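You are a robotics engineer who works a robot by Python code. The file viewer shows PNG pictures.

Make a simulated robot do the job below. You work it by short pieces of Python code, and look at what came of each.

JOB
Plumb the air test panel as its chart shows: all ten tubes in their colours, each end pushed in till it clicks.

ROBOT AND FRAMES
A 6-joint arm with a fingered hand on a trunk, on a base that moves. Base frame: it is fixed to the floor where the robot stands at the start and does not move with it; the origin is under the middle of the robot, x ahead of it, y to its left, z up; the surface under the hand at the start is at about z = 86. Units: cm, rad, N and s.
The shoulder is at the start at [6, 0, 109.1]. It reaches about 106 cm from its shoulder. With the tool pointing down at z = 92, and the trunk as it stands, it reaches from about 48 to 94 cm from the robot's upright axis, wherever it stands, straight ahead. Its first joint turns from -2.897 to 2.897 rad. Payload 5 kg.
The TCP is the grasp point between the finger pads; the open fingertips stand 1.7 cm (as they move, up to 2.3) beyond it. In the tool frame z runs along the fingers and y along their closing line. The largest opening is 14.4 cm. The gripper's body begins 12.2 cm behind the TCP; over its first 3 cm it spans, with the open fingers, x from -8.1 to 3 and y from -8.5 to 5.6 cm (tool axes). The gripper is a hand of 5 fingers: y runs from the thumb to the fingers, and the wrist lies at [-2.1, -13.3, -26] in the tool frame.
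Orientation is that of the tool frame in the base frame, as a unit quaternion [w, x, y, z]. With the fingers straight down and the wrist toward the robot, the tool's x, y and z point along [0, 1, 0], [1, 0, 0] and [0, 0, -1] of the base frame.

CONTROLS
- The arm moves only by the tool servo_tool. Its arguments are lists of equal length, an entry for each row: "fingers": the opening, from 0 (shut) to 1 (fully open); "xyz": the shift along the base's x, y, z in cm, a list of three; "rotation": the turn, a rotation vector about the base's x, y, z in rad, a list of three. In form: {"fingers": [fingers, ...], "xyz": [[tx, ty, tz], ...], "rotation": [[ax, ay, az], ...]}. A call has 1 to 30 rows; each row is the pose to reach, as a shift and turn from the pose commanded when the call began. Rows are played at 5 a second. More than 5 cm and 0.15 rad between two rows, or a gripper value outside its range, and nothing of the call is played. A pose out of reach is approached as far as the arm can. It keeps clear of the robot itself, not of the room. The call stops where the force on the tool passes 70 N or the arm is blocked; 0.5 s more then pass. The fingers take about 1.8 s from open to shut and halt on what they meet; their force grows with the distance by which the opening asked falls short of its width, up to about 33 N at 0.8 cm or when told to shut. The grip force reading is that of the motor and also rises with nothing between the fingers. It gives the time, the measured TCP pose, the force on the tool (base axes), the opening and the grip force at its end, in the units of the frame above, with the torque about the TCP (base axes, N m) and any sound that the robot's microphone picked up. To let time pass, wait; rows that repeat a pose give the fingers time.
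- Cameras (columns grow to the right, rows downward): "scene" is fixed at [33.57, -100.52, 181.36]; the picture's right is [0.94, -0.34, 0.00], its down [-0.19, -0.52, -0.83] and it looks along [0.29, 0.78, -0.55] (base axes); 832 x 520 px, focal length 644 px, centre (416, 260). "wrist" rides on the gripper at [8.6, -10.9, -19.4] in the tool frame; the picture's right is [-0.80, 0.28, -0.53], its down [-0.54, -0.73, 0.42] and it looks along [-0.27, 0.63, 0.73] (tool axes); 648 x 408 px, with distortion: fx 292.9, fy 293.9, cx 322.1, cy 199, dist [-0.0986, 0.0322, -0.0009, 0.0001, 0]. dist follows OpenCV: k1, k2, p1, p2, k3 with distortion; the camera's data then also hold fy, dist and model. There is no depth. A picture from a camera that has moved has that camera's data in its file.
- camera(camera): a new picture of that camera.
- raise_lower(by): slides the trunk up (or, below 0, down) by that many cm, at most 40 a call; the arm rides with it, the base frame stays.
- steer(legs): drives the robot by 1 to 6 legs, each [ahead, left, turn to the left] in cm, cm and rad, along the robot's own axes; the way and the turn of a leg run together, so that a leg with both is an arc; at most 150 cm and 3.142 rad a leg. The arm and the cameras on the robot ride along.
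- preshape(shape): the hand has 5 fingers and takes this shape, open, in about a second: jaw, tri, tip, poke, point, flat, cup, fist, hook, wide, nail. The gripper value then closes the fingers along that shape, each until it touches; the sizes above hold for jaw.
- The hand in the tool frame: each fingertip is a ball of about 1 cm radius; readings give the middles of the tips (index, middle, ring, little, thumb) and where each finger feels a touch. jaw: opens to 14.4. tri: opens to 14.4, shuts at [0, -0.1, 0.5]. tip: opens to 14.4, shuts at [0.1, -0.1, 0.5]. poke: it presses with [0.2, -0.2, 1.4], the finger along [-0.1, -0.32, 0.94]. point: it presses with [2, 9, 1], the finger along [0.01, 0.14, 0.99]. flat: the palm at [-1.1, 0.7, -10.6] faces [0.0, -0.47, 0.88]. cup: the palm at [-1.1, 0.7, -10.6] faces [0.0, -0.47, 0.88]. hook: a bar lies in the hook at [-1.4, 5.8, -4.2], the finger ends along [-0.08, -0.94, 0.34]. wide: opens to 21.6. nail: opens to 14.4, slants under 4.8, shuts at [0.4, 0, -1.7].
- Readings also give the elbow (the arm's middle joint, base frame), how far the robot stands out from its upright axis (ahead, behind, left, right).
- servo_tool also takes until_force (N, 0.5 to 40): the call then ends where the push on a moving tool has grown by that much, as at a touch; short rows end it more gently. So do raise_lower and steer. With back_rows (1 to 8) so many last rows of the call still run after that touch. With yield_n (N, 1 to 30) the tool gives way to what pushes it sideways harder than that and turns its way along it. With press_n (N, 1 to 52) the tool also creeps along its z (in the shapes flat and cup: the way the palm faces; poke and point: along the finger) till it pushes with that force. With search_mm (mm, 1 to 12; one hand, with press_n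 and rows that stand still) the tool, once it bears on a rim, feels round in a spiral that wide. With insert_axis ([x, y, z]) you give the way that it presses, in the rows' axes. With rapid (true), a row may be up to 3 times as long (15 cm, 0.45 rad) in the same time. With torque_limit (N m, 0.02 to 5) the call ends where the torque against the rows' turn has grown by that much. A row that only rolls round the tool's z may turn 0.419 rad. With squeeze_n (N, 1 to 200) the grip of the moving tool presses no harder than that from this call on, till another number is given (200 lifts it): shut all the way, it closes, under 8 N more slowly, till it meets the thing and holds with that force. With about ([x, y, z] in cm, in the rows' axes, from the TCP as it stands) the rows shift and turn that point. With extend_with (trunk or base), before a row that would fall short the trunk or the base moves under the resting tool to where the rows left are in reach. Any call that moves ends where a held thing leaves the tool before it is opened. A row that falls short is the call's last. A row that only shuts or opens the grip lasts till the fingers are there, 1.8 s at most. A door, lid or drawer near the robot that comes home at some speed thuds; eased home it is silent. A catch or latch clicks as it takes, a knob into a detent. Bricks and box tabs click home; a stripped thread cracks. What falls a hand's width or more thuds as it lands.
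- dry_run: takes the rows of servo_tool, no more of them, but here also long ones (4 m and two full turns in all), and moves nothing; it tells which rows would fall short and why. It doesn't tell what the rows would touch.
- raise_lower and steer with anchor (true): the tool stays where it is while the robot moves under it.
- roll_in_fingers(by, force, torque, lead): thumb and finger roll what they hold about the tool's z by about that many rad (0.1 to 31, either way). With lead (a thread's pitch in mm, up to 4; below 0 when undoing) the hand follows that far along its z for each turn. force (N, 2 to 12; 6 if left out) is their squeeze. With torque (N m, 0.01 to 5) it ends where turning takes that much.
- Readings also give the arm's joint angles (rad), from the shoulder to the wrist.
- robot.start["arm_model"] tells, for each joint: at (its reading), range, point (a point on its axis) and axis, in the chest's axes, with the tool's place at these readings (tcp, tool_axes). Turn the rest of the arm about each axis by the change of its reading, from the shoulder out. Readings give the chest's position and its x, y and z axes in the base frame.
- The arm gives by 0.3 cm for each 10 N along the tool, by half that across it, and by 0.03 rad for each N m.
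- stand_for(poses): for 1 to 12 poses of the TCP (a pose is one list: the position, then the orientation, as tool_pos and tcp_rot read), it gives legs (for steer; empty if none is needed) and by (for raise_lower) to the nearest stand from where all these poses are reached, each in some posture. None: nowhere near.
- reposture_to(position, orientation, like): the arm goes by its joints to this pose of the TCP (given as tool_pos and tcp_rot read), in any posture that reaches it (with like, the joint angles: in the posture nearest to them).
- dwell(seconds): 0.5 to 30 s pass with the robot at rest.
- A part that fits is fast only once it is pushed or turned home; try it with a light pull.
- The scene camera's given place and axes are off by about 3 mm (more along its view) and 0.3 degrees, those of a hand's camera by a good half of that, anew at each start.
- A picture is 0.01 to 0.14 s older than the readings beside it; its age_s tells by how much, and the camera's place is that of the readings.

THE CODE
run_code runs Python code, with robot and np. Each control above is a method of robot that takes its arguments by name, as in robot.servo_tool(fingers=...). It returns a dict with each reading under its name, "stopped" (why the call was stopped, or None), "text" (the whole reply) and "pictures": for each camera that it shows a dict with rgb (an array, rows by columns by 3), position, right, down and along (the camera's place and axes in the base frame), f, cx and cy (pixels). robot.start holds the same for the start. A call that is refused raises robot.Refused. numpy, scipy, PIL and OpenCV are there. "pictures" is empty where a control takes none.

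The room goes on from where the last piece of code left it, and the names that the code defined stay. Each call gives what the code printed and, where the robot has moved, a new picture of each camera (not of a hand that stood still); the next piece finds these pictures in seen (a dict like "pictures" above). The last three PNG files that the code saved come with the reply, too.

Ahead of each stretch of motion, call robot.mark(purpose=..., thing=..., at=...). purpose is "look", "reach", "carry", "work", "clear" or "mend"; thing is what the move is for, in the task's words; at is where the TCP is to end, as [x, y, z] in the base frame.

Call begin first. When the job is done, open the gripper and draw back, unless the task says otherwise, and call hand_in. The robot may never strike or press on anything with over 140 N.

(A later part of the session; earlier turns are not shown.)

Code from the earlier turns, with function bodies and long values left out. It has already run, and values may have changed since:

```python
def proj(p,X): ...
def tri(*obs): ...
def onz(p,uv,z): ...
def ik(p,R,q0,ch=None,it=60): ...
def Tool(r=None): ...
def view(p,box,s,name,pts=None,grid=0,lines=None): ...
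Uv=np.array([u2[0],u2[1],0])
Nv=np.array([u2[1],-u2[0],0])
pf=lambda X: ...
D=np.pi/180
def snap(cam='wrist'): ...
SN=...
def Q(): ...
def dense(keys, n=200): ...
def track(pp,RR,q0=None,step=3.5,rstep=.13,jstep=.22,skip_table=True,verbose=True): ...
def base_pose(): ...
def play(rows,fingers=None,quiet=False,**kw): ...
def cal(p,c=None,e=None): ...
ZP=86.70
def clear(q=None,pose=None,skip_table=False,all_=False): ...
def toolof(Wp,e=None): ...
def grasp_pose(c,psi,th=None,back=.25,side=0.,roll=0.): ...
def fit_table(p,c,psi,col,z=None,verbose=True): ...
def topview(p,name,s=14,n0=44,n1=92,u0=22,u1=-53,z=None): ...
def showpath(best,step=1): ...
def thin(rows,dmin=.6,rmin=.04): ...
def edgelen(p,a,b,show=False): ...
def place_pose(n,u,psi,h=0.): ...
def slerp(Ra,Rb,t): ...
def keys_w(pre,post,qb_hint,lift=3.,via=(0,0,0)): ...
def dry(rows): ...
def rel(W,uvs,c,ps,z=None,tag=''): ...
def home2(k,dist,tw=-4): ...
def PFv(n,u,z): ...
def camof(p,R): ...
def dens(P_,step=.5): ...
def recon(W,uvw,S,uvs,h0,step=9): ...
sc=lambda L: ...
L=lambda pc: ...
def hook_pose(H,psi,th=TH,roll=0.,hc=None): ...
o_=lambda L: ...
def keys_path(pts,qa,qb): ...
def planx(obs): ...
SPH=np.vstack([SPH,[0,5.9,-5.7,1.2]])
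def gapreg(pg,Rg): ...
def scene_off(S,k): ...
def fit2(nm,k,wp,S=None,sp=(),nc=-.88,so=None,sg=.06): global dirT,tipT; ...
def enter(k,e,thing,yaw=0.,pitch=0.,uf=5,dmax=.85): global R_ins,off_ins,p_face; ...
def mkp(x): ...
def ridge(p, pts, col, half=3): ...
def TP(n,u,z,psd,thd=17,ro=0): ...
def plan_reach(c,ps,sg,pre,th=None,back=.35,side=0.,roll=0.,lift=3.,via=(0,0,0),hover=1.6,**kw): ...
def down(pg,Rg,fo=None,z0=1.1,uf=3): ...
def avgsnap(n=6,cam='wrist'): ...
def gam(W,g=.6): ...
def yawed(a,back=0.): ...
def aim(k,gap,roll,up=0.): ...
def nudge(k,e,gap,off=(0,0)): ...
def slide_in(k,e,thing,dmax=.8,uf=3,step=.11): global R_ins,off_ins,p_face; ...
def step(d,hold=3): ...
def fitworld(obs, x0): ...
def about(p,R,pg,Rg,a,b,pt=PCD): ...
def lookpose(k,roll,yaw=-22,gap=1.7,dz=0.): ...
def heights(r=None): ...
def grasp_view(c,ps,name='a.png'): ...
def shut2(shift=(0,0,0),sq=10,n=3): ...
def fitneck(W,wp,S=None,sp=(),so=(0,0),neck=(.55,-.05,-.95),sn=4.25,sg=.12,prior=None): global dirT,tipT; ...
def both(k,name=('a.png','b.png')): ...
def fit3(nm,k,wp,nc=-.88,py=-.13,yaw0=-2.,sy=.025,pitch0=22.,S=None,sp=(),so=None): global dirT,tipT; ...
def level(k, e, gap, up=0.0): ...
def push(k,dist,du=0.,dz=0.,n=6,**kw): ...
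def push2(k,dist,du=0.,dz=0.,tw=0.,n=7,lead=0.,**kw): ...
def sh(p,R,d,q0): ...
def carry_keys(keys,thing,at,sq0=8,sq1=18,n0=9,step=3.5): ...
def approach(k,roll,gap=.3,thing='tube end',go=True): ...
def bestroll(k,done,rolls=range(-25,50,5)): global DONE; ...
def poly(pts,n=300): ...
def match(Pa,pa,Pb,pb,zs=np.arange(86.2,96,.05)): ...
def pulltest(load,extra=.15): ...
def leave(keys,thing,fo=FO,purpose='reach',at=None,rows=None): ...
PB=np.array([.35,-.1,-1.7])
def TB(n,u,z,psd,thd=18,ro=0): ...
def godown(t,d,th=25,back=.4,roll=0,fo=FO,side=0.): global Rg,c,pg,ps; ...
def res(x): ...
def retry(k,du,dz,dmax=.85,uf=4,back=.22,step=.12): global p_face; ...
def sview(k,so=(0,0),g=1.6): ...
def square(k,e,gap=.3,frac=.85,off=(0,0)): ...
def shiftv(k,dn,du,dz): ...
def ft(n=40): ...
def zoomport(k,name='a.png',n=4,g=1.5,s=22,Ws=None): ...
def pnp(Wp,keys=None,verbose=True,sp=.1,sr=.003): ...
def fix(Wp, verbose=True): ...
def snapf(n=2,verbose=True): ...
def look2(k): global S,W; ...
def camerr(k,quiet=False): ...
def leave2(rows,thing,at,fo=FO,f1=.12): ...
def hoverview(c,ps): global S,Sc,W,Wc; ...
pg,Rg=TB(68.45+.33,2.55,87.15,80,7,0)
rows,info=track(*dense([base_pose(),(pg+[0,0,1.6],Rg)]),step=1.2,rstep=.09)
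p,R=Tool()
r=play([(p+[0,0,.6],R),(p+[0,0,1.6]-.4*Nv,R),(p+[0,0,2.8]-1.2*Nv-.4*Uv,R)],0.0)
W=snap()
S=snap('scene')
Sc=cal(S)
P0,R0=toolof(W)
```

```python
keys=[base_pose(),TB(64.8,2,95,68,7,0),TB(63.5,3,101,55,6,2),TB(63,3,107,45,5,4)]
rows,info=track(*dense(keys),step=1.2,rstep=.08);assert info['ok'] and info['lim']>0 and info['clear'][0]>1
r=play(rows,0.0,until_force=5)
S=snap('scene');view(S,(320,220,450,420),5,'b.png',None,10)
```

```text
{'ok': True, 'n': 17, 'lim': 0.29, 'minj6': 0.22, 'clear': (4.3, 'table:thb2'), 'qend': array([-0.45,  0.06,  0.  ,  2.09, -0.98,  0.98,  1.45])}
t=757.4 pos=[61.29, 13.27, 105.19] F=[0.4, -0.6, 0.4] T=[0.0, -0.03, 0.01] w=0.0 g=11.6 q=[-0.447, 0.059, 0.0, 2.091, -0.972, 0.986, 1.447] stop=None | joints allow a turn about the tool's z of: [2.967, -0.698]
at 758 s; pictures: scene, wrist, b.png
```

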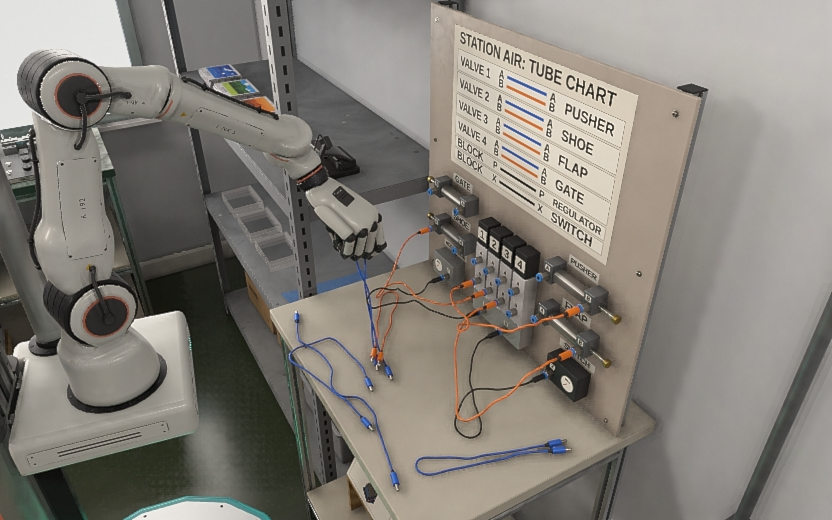

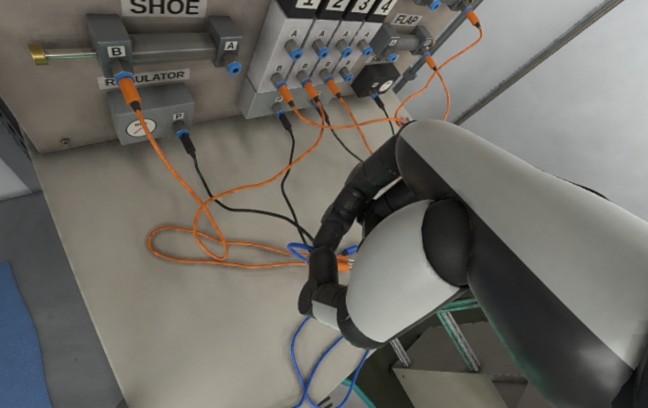

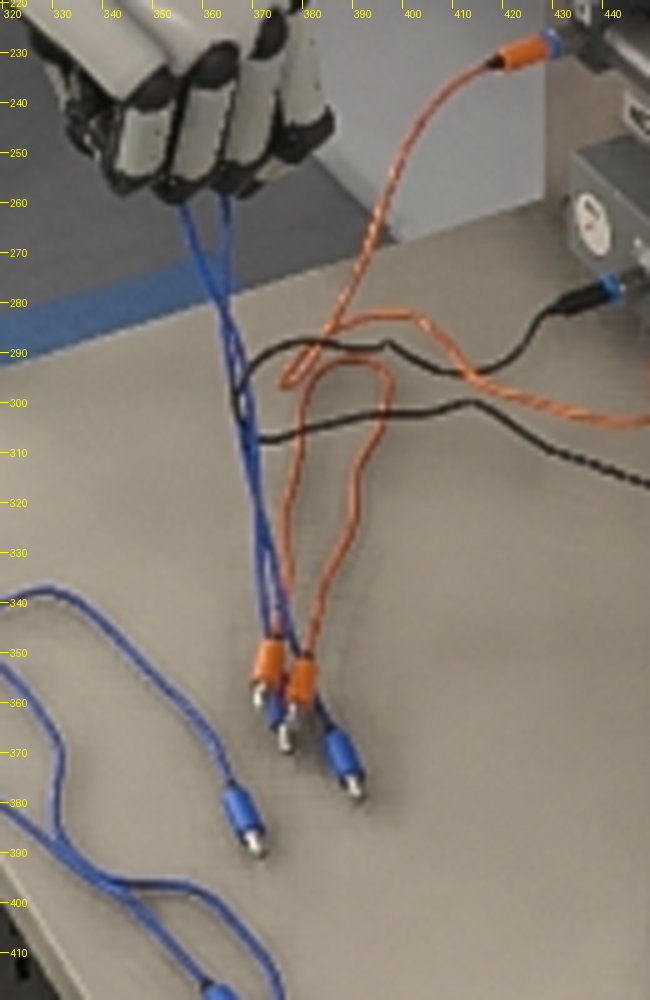

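```python
keys=[base_pose(),TB(63.5,-2,112,35,5,4),TB(63.5,-7,117,25,5,4)]
rows,info=track(*dense(keys),step=1.3,rstep=.08);assert info['ok'] and info['lim']>0 and info['clear'][0]>1
r=play(rows,0.0,until_force=5)
S=snap('scene');view(S,(320,200,450,400),5,'b.png',None,10);W=snap();view(W,(140,150,380,330),5,'a.png',None,20)
```

```text
{'ok': True, 'n': 13, 'lim': 0.48, 'minj6': 0.98, 'clear': (6.8, 'post:cam'), 'qend': array([-0.28,  0.02,  0.  ,  1.88, -1.  ,  1.35,  1.3 ])}
t=764.6 pos=[63.39, 3.5, 115.37] F=[-0.2, 0.2, -0.3] T=[0.01, 0.02, 0.02] w=0.0 g=11.4 q=[-0.279, 0.01, 0.0, 1.89, -1.0, 1.346, 1.306] stop=None | joints allow a turn about the tool's z of: [2.793, -0.873]
at 765 s; pictures: scene, wrist, b.png, a.png
```

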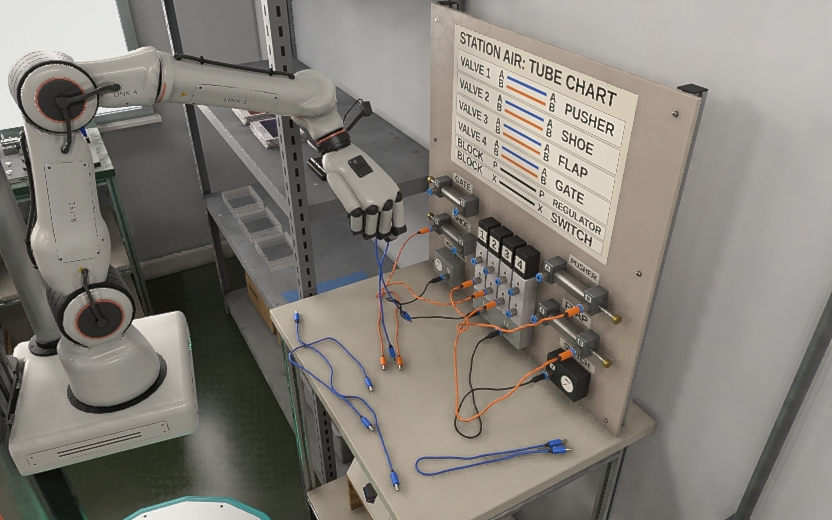

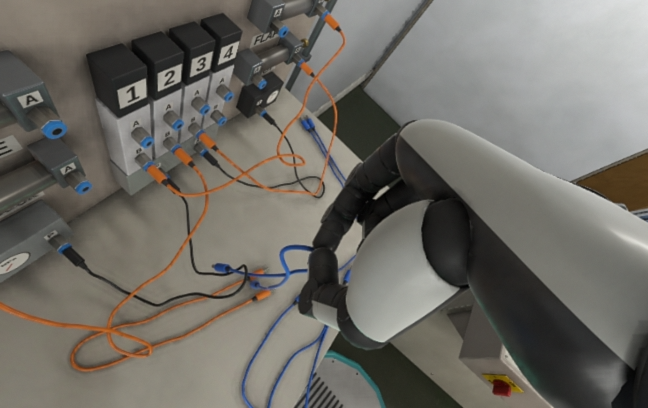

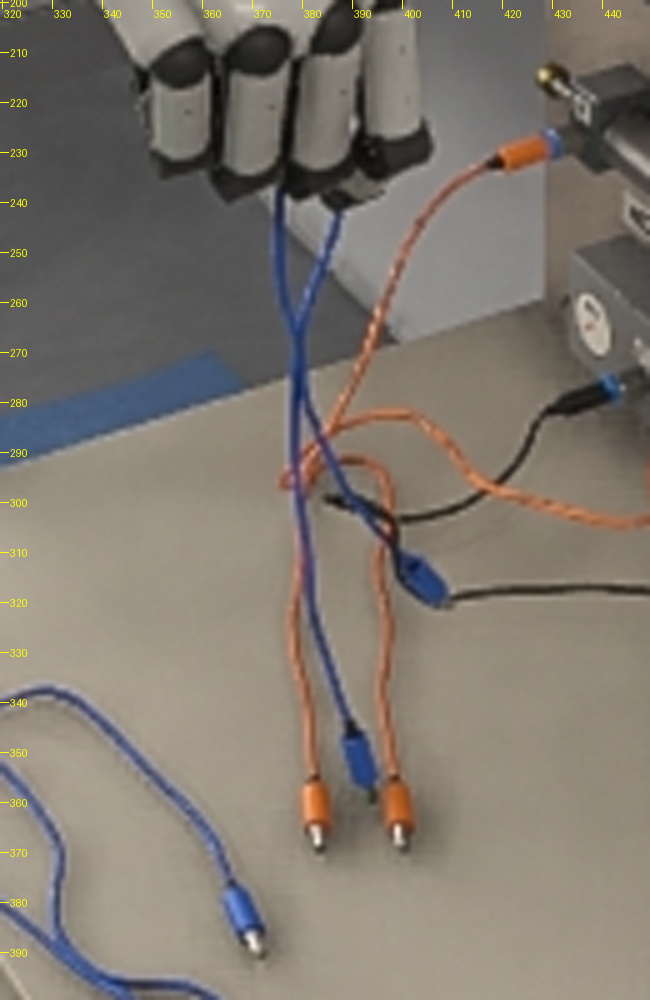

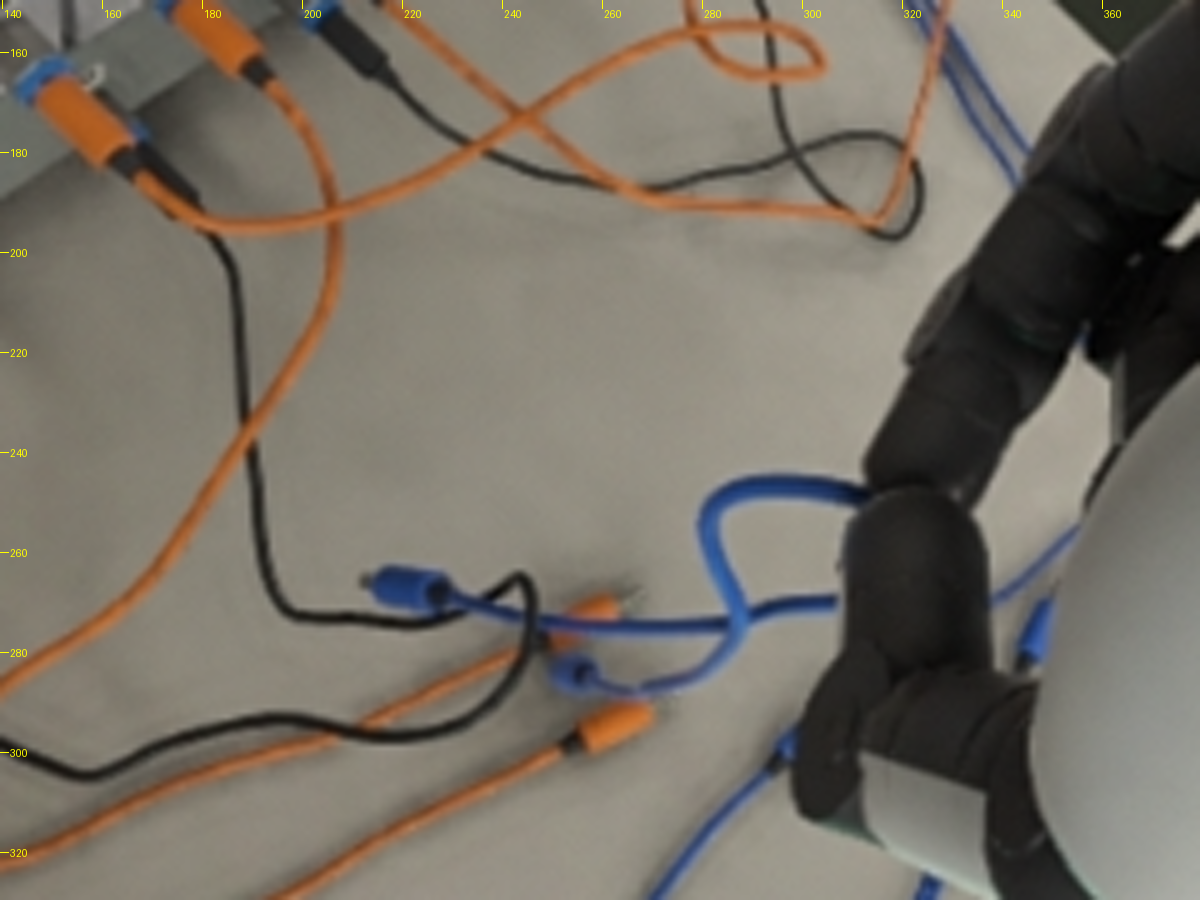

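```python
keys=[base_pose(),TB(61.5,-9,120.5,18,5,4),TB(58.5,-12,123.5,10,5,4)]
rows,info=track(*dense(keys),step=1.2,rstep=.08);assert info['ok'] and info['lim']>0 and info['clear'][0]>1
r=play(rows,0.0,until_force=4)
S=snap('scene');view(S,(320,200,450,400),5,'b.png',None,10);W=snap();view(W,(140,180,380,360),5,'a.png',None,20)
```

```text
{'ok': True, 'n': 11, 'lim': 0.68, 'minj6': 1.35, 'clear': (14.3, 'post:wrist'), 'qend': array([-0.2 , -0.08,  0.  ,  1.83, -1.08,  1.64,  1.25])}
t=769.7 pos=[59.19, -2.28, 121.7] F=[0.2, -0.5, -0.5] T=[0.04, -0.04, 0.02] w=0.0 g=11.8 q=[-0.202, -0.089, 0.0, 1.836, -1.08, 1.632, 1.26] stop=None | joints allow a turn about the tool's z of: [1.396, -3.316]
at 770 s; pictures: scene, wrist, b.png, a.png
```

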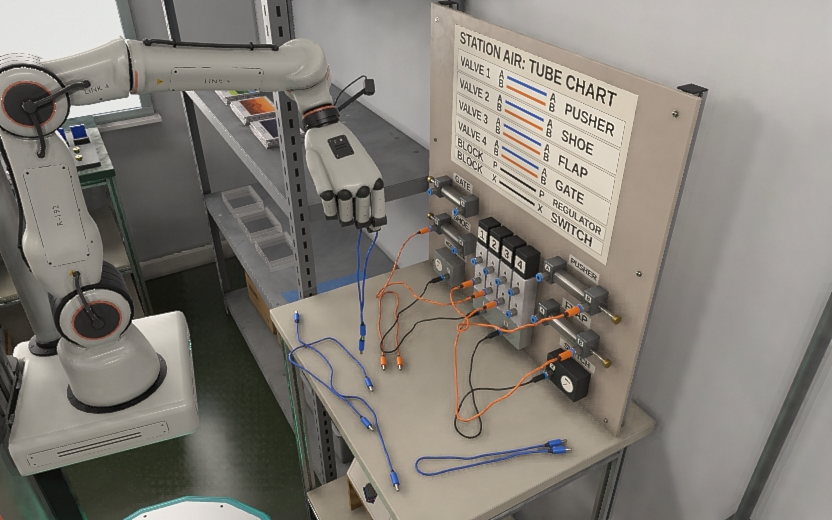

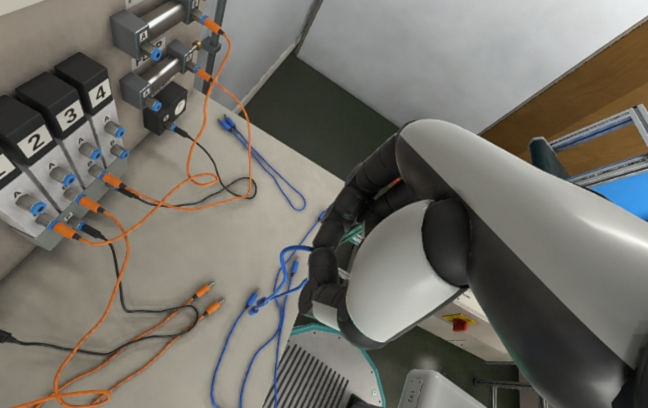

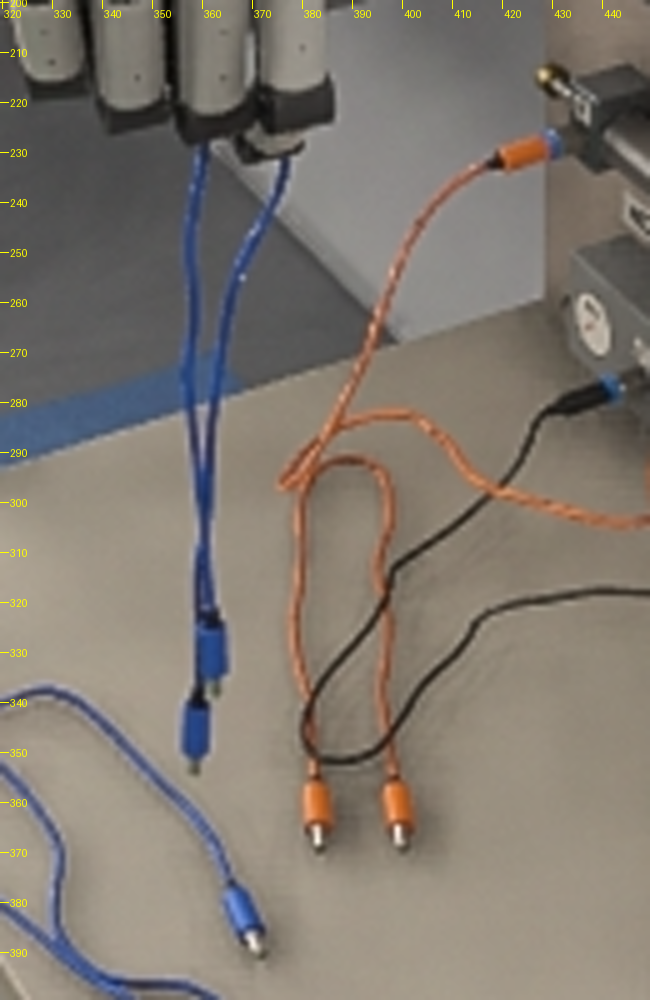

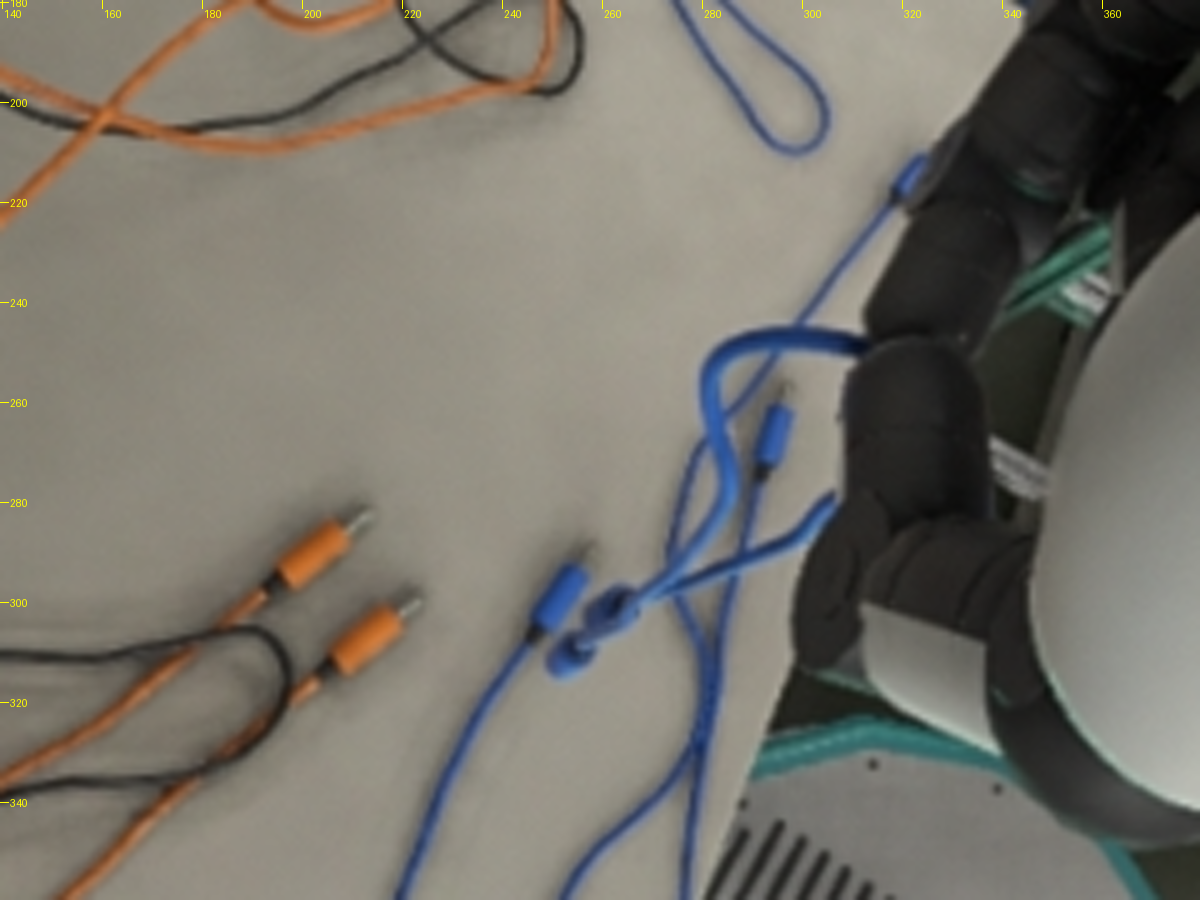

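```python
S=snap('scene');W=snap();Sc=cal(S);Wc=cal(W)
print(pf(tri((Sc,(358.6,345)),(Wc,(253,311)))[0]),pf(tri((Sc,(362,329)),(Wc,(261.5,301.5)))[0]));topview(S,'b.png')
c3,ps3=fit_table(S,onz(Sc,(382.6,361),ZP),-110*D,'orange');c4,ps4=fit_table(S,onz(Sc,(399,361),ZP),-110*D,'orange')
```

```text
[ 56.22 -11.35  94.31] [ 56.64 -12.26  99.01]
plug [62.68  0.19 86.7 ] nuz [ 61.85 -10.13  86.7 ] psi -102.2 corr 0.932
plug [65.92 -1.07 86.7 ] nuz [ 64.85 -11.91  86.7 ] psi -102.3 corr 0.923
at 771 s; pictures: b.png
```

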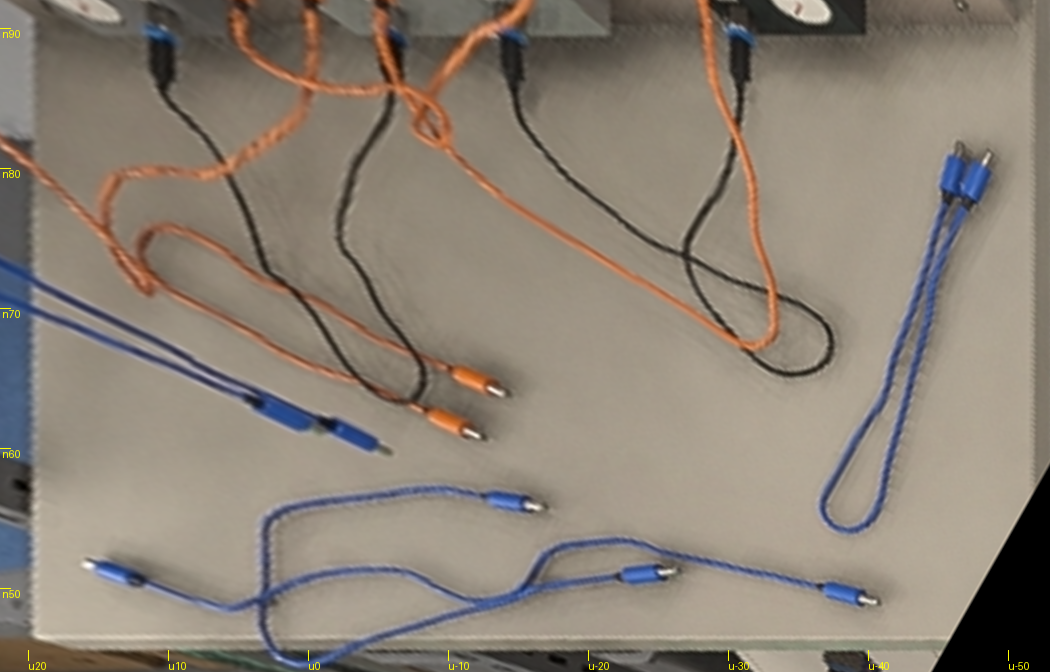

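```python
keys=[base_pose(),TB(60,-22,122.5,5,5,3),TB(61,-32,120.5,0,5,2),TB(61.2,-34.6,118.9,0,5,2)]
rows,info=track(*dense(keys),step=2.0);assert info['ok'] and info['lim']>0 and info['clear'][0]>1
r=play(rows,0.0);r=robot.dwell(seconds=1.0)
S=snap('scene');W=snap();view(S,(370,380,480,480),8,'b.png',None,10);view(W,(180,240,320,380),6,'a.png',None,10)
```

```text
{'ok': True, 'n': 14, 'lim': 0.74, 'minj6': 1.37, 'clear': (17.8, 'post:wrist'), 'qend': array([ 0.23,  0.18,  0.  ,  1.65, -1.02,  1.37,  1.2 ])}
t=775.2 pos=[65.58, -24.02, 117.16] F=[0.3, -0.5, -0.6] T=[0.03, 0.01, -0.03] w=0.0 g=12.6 q=[0.227, 0.173, 0.0, 1.66, -1.021, 1.363, 1.206] stop=None | joints allow a turn about the tool's z of: [1.396, -1.047]
at 776 s; pictures: scene, wrist, b.png, a.png
```

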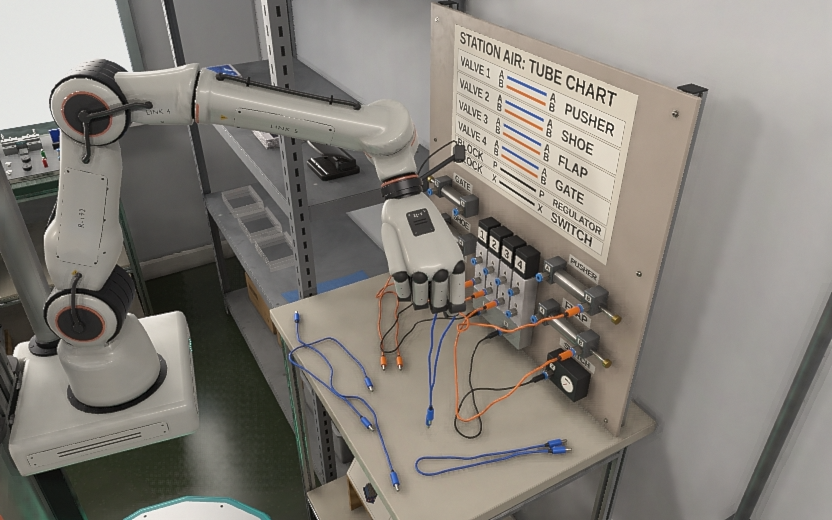

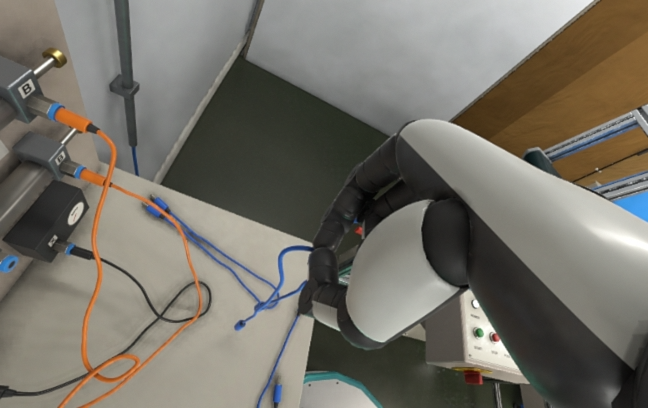

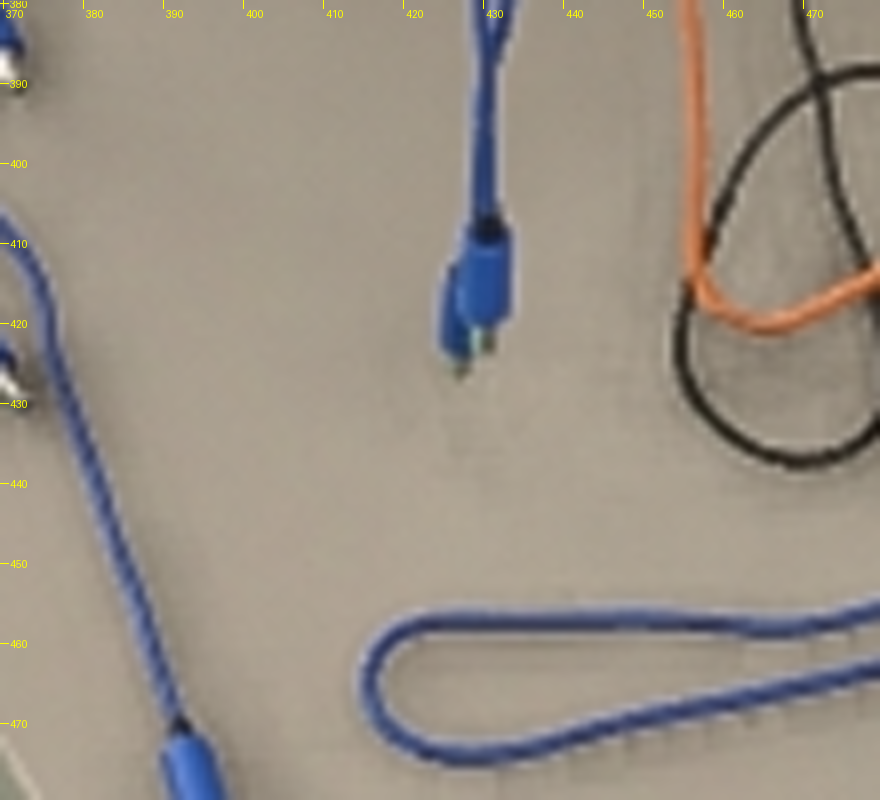

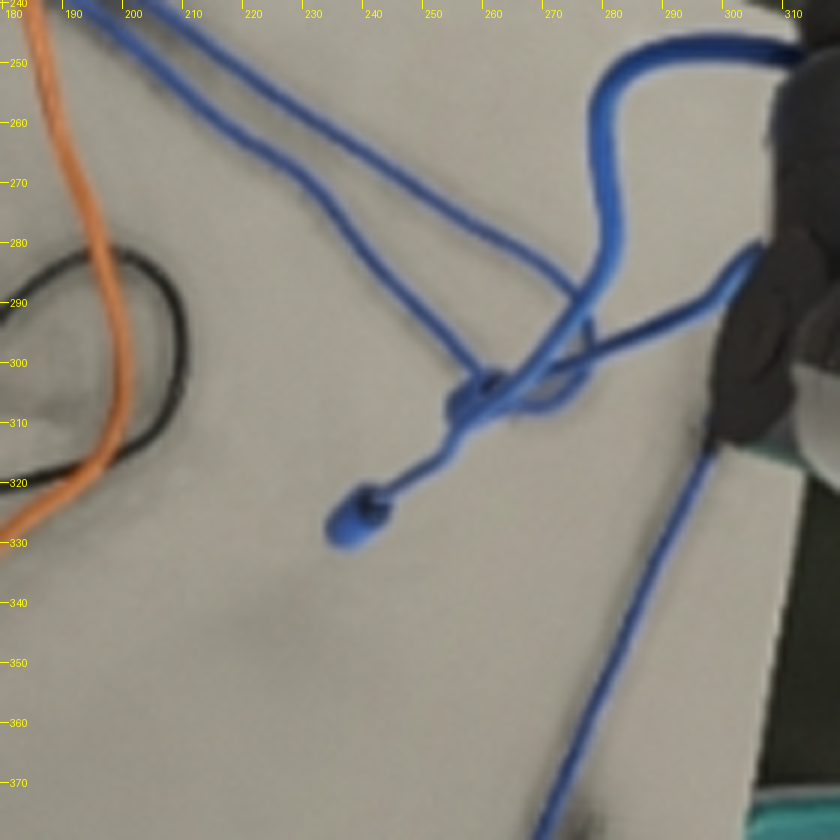

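```python
r=robot.dwell(seconds=1.0)
keys=[base_pose(),TB(61.5,-33.6,117.4,0,5,2),TB(63.3,-28,113.6,0,5,2),TB(63,-24,110,0,5,1),TB(61,-19,104.5,0,6,0)]
rows,info=track(*dense(keys),step=1.4);assert info['ok'] and info['lim']>0 and info['clear'][0]>1
r=play(rows,0.0)
S=snap('scene');W=snap();view(S,(350,330,480,480),6,'b.png',None,10)
```

```text
{'ok': True, 'n': 18, 'lim': 0.57, 'minj6': 1.24, 'clear': (17.3, 'panel:cam'), 'qend': array([-0.1 ,  0.21,  0.  ,  2.  , -1.12,  1.24,  1.8 ])}
t=783.8 pos=[62.87, -8.93, 102.73] F=[0.1, -0.5, 0.1] T=[-0.04, -0.01, 0.01] w=0.0 g=12.3 q=[-0.098, 0.209, 0.0, 2.0, -1.108, 1.237, 1.801] stop=None | joints allow a turn about the tool's z of: [2.443, -1.047]
at 784 s; pictures: scene, wrist, b.png
```

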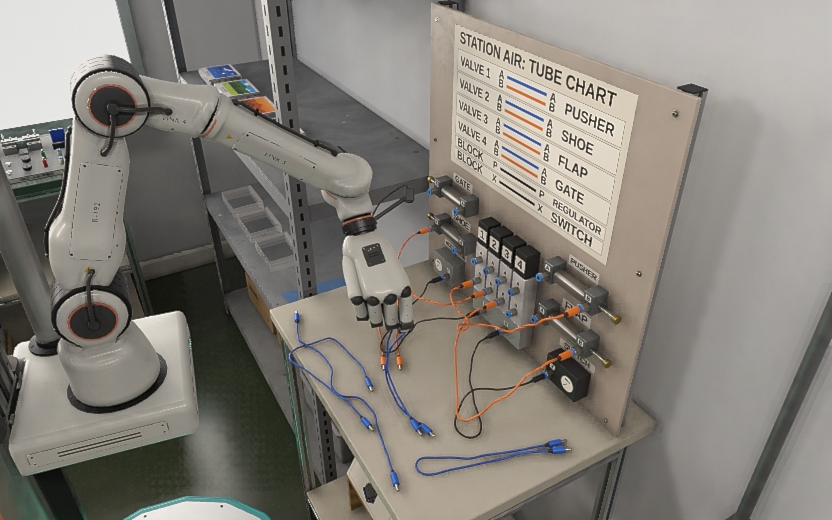

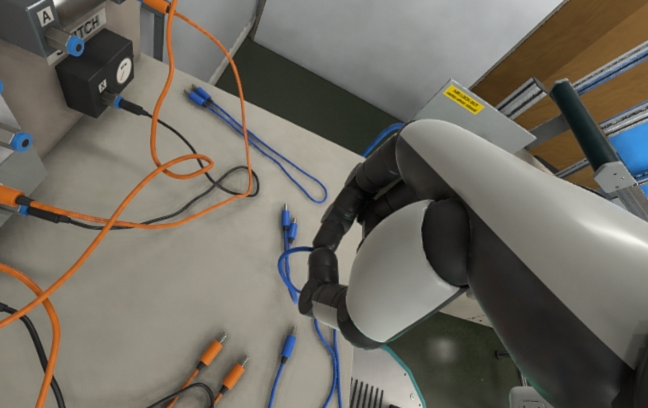

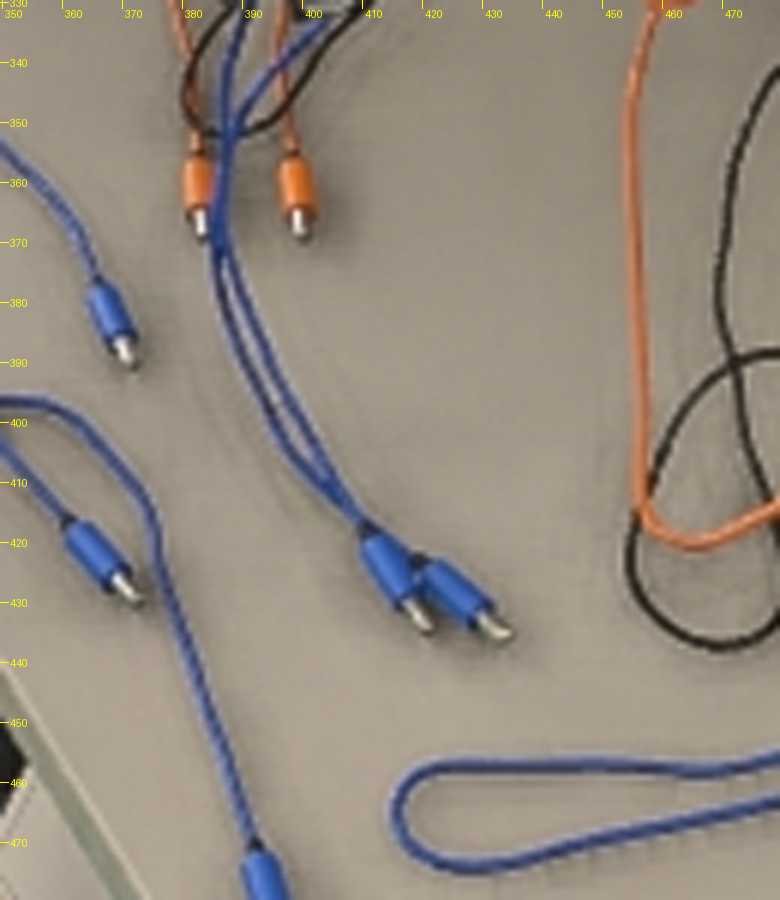

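```python
keys=[base_pose(),TB(58,-12,97,-35,7,0),TB(55.2,-6,91,-66,9,0),TB(54.3,-4,88.1,-78,11,0)]
rows,info=track(*dense(keys),step=1.6,rstep=.11);assert info['ok'] and info['lim']>0 and info['clear'][0]>1
r=play(rows,0.0)
S=snap('scene');W=snap();view(S,(300,300,460,460),6,'b.png',None,10)
```

```text
{'ok': True, 'n': 17, 'lim': 0.16, 'minj6': 1.24, 'clear': (2.2, 'table:thb2'), 'qend': array([-0.27,  0.72,  0.  ,  1.72, -0.61,  1.64,  2.84])}
t=787.7 pos=[53.85, 5.03, 86.31] F=[-0.3, 0.0, 1.0] T=[0.01, -0.03, 0.06] w=0.0 g=12.0 q=[-0.272, 0.71, 0.0, 1.728, -0.607, 1.63, 2.85] stop=None | joints allow a turn about the tool's z of: [0.175, -2.618]
at 788 s; pictures: scene, wrist, b.png
```

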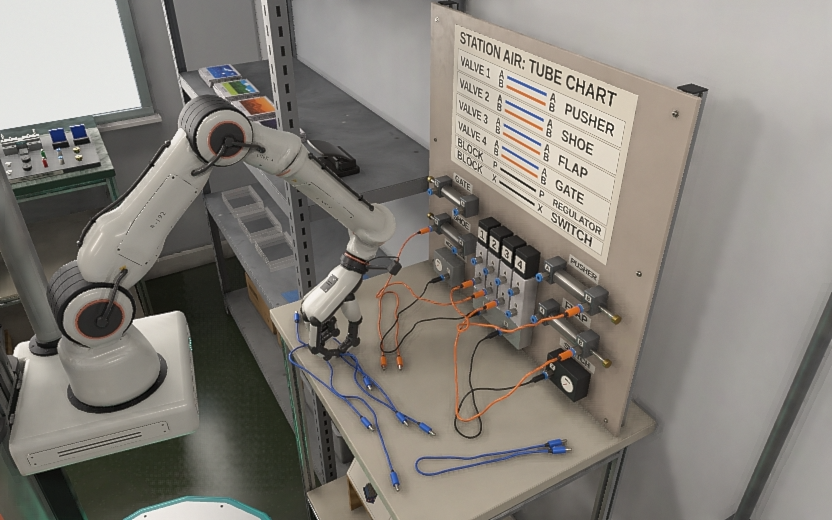

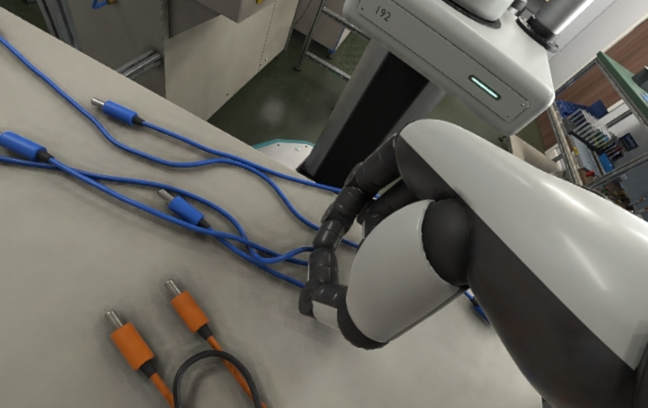

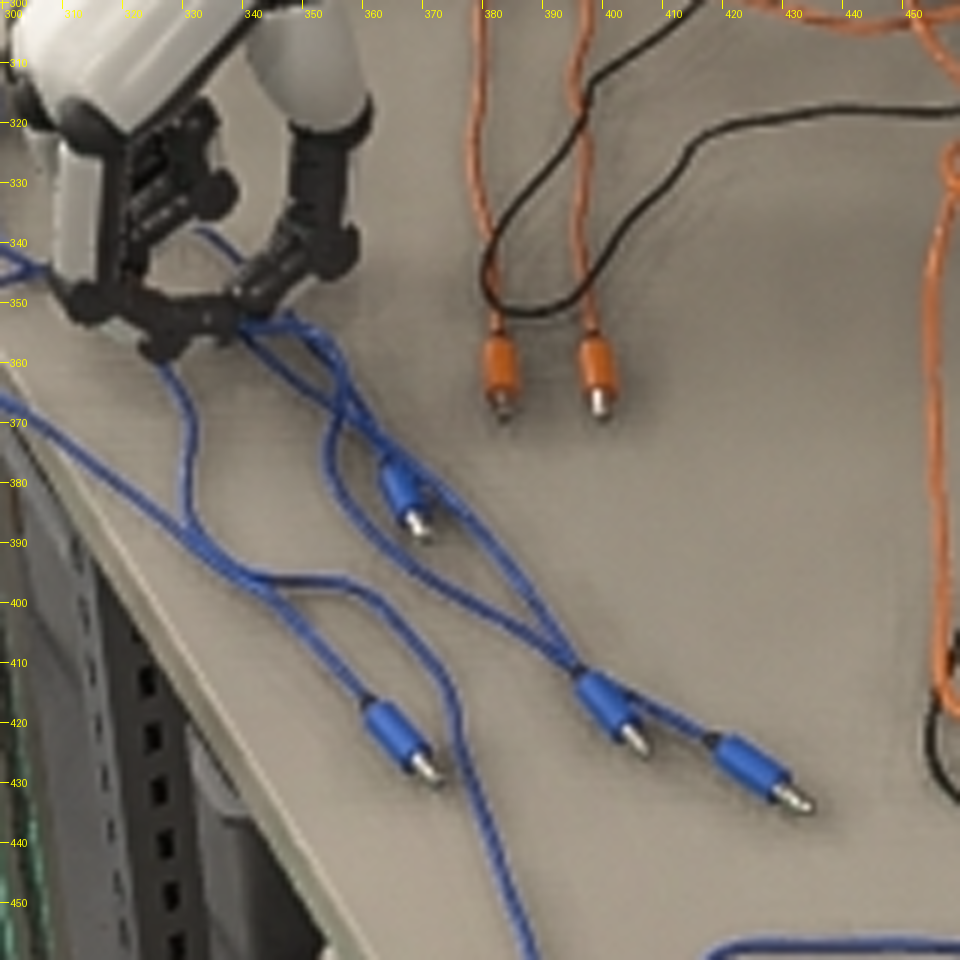

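```python
c4,ps4=fit_table(S,c4,ps4,'orange');c3,ps3=fit_table(S,c3,ps3,'orange')
pg,Rg=grasp_pose(c4,ps4,25*D,back=.4);p,R=base_pose()
q=ik(pg,Rg,Q())[0];print(q.round(2),clear(q,skip_table=True,all_=True))
rows,info=track(*dense([(p,R),(p+[0,0,1.6],R),TB(58,-7,92.3,-88,18,0),(pg+[0,0,3.6]-1.2*Nv,Rg),(pg+[0,0,2.1],Rg)]),step=2.2);assert info['ok'] and info['lim']>0 and info['clear'][0]>1
robot.mark(purpose='clear',thing='blue tube',at=rows[1][0].tolist())
r=play([(p,R)]*2+rows[:2],[.06,.12,.12,.12],quiet=True)
robot.mark(purpose='reach',thing='orange tube end for valve 4 B',at=pg.tolist())
r=play(rows[2:],.12);hoverview(c4,ps4)
```

```text
plug [65.95 -1.07 86.7 ] nuz [ 64.87 -11.92  86.7 ] psi -101.0 corr 0.924
plug [62.65  0.14 86.7 ] nuz [ 61.82 -10.18  86.7 ] psi -102.9 corr 0.945
[-0.14  1.13  0.    1.03 -0.88  2.16  2.89] [(-0.6, 'parts:wrist'), (-0.1, 'gateA:wrist'), (0.7, '1A:wrist'), (1.0, 'shoeA:wrist')]
{'ok': True, 'n': 10, 'lim': 0.09, 'minj6': 1.63, 'clear': (-1.2, 'gateA:wrist'), 'qend': array([-0.14,  1.09,  0.  ,  1.04, -0.9 ,  2.2 ,  2.87])}
Traceback (most recent call last):
  File "code411", line 4, in <module>
    rows,info=track(*dense([(p,R),(p+[0,0,1.6],R),TB(58,-7,92.3,-88,18,0),(pg+[0,0,3.6]-1.2*Nv,Rg),(pg+[0,0,2.1],Rg)]),step=2.2);assert info['ok'] and info['lim']>0 and info['clear'][0]>1
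                                                                                                                                        ^^^^^^^^^^^^^^^^^^^^^^^^^^^^^^^^^^^^^^^^^^^^^^^^^^^
AssertionError
at 788 s; pictures: none, as the robot has not moved
```

```python
for hd,ro_,th in ((-93,0,24),(-93,3,24),(-90,2,24),(-96,4,23)):
    pg,Rg=grasp_pose(c4,hd*D,th*D,back=.4,roll=ro_*D)
    print(hd,ro_,th,[clear(ik(pg+[0,0,h],Rg,Q())[0],skip_table=True,all_=True)[:2] for h in (0,2,6)])
print([(n,s.tolist()) for n,s in zip(SN,SPH) if n.startswith('wr')])
```

```text
-93 0 24 [[(0.0, 'gateA:wrist'), (0.7, 'parts:wrist')], [(-0.8, 'gateA:wrist'), (0.7, 'parts:wrist')], [(-0.7, 'gateA:wrist'), (0.7, 'parts:wrist')]]
-93 3 24 [[(0.7, 'gateA:wrist'), (1.5, 'table:lit')], [(0.2, 'gateA:wrist'), (1.8, 'parts:wrist')], [(0.5, 'gateA:wrist'), (1.8, 'parts:wrist')]]
-90 2 24 [[(0.8, 'gateA:wrist'), (1.4, 'table:thb2')], [(0.3, 'gateA:wrist'), (2.0, 'parts:wrist')], [(0.5, 'gateA:wrist'), (2.0, 'parts:wrist')]]
-96 4 23 [[(0.7, 'gateA:wrist'), (1.6, 'table:lit')], [(0.3, 'gateA:wrist'), (1.8, 'parts:wrist')], [(0.8, 'gateA:wrist'), (1.8, 'parts:wrist')]]
[('wrist', [-2.1, -13.3, -26.0, 5.8])]
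at 788 s; pictures: none, as the robot has not moved
```

```python
pg,Rg=grasp_pose(c4,-93*D,23*D,back=.4,roll=4*D);p,R=base_pose()
rows,info=track(*dense([(p,R),(p+[0,0,1.6],R),TB(58,-7,92,-85,17,2),(pg+[0,0,3.4]-1.2*Nv,Rg),(pg+[0,0,2.1],Rg)]),step=2.2);assert info['ok'] and info['lim']>0 and info['clear'][0]>.5
robot.mark(purpose='clear',thing='blue tube',at=rows[1][0].tolist())
r=play([(p,R)]*2+rows[:2],[.06,.12,.12,.12],quiet=True)
robot.mark(purpose='reach',thing='orange tube end for valve 4 B',at=pg.tolist())
r=play(rows[2:],.12);hoverview(c4,ps4)
```

```text
{'ok': True, 'n': 10, 'lim': 0.06, 'minj6': 1.63, 'clear': (0.6, 'gateA:wrist'), 'qend': array([-0.16,  0.98,  0.  ,  1.22, -0.83,  1.96,  2.92])}
t=791.9 pos=[65.56, -0.83, 87.8] F=[-0.9, 0.2, -0.5] T=[-0.05, -0.01, 0.0] w=1.56 g=0.3 q=[-0.162, 0.976, 0.0, 1.223, -0.831, 1.962, 2.923] stop=None | joints allow a turn about the tool's z of: [0.0, -3.665]
at 792 s; pictures: scene, wrist, a.png, b.png
```

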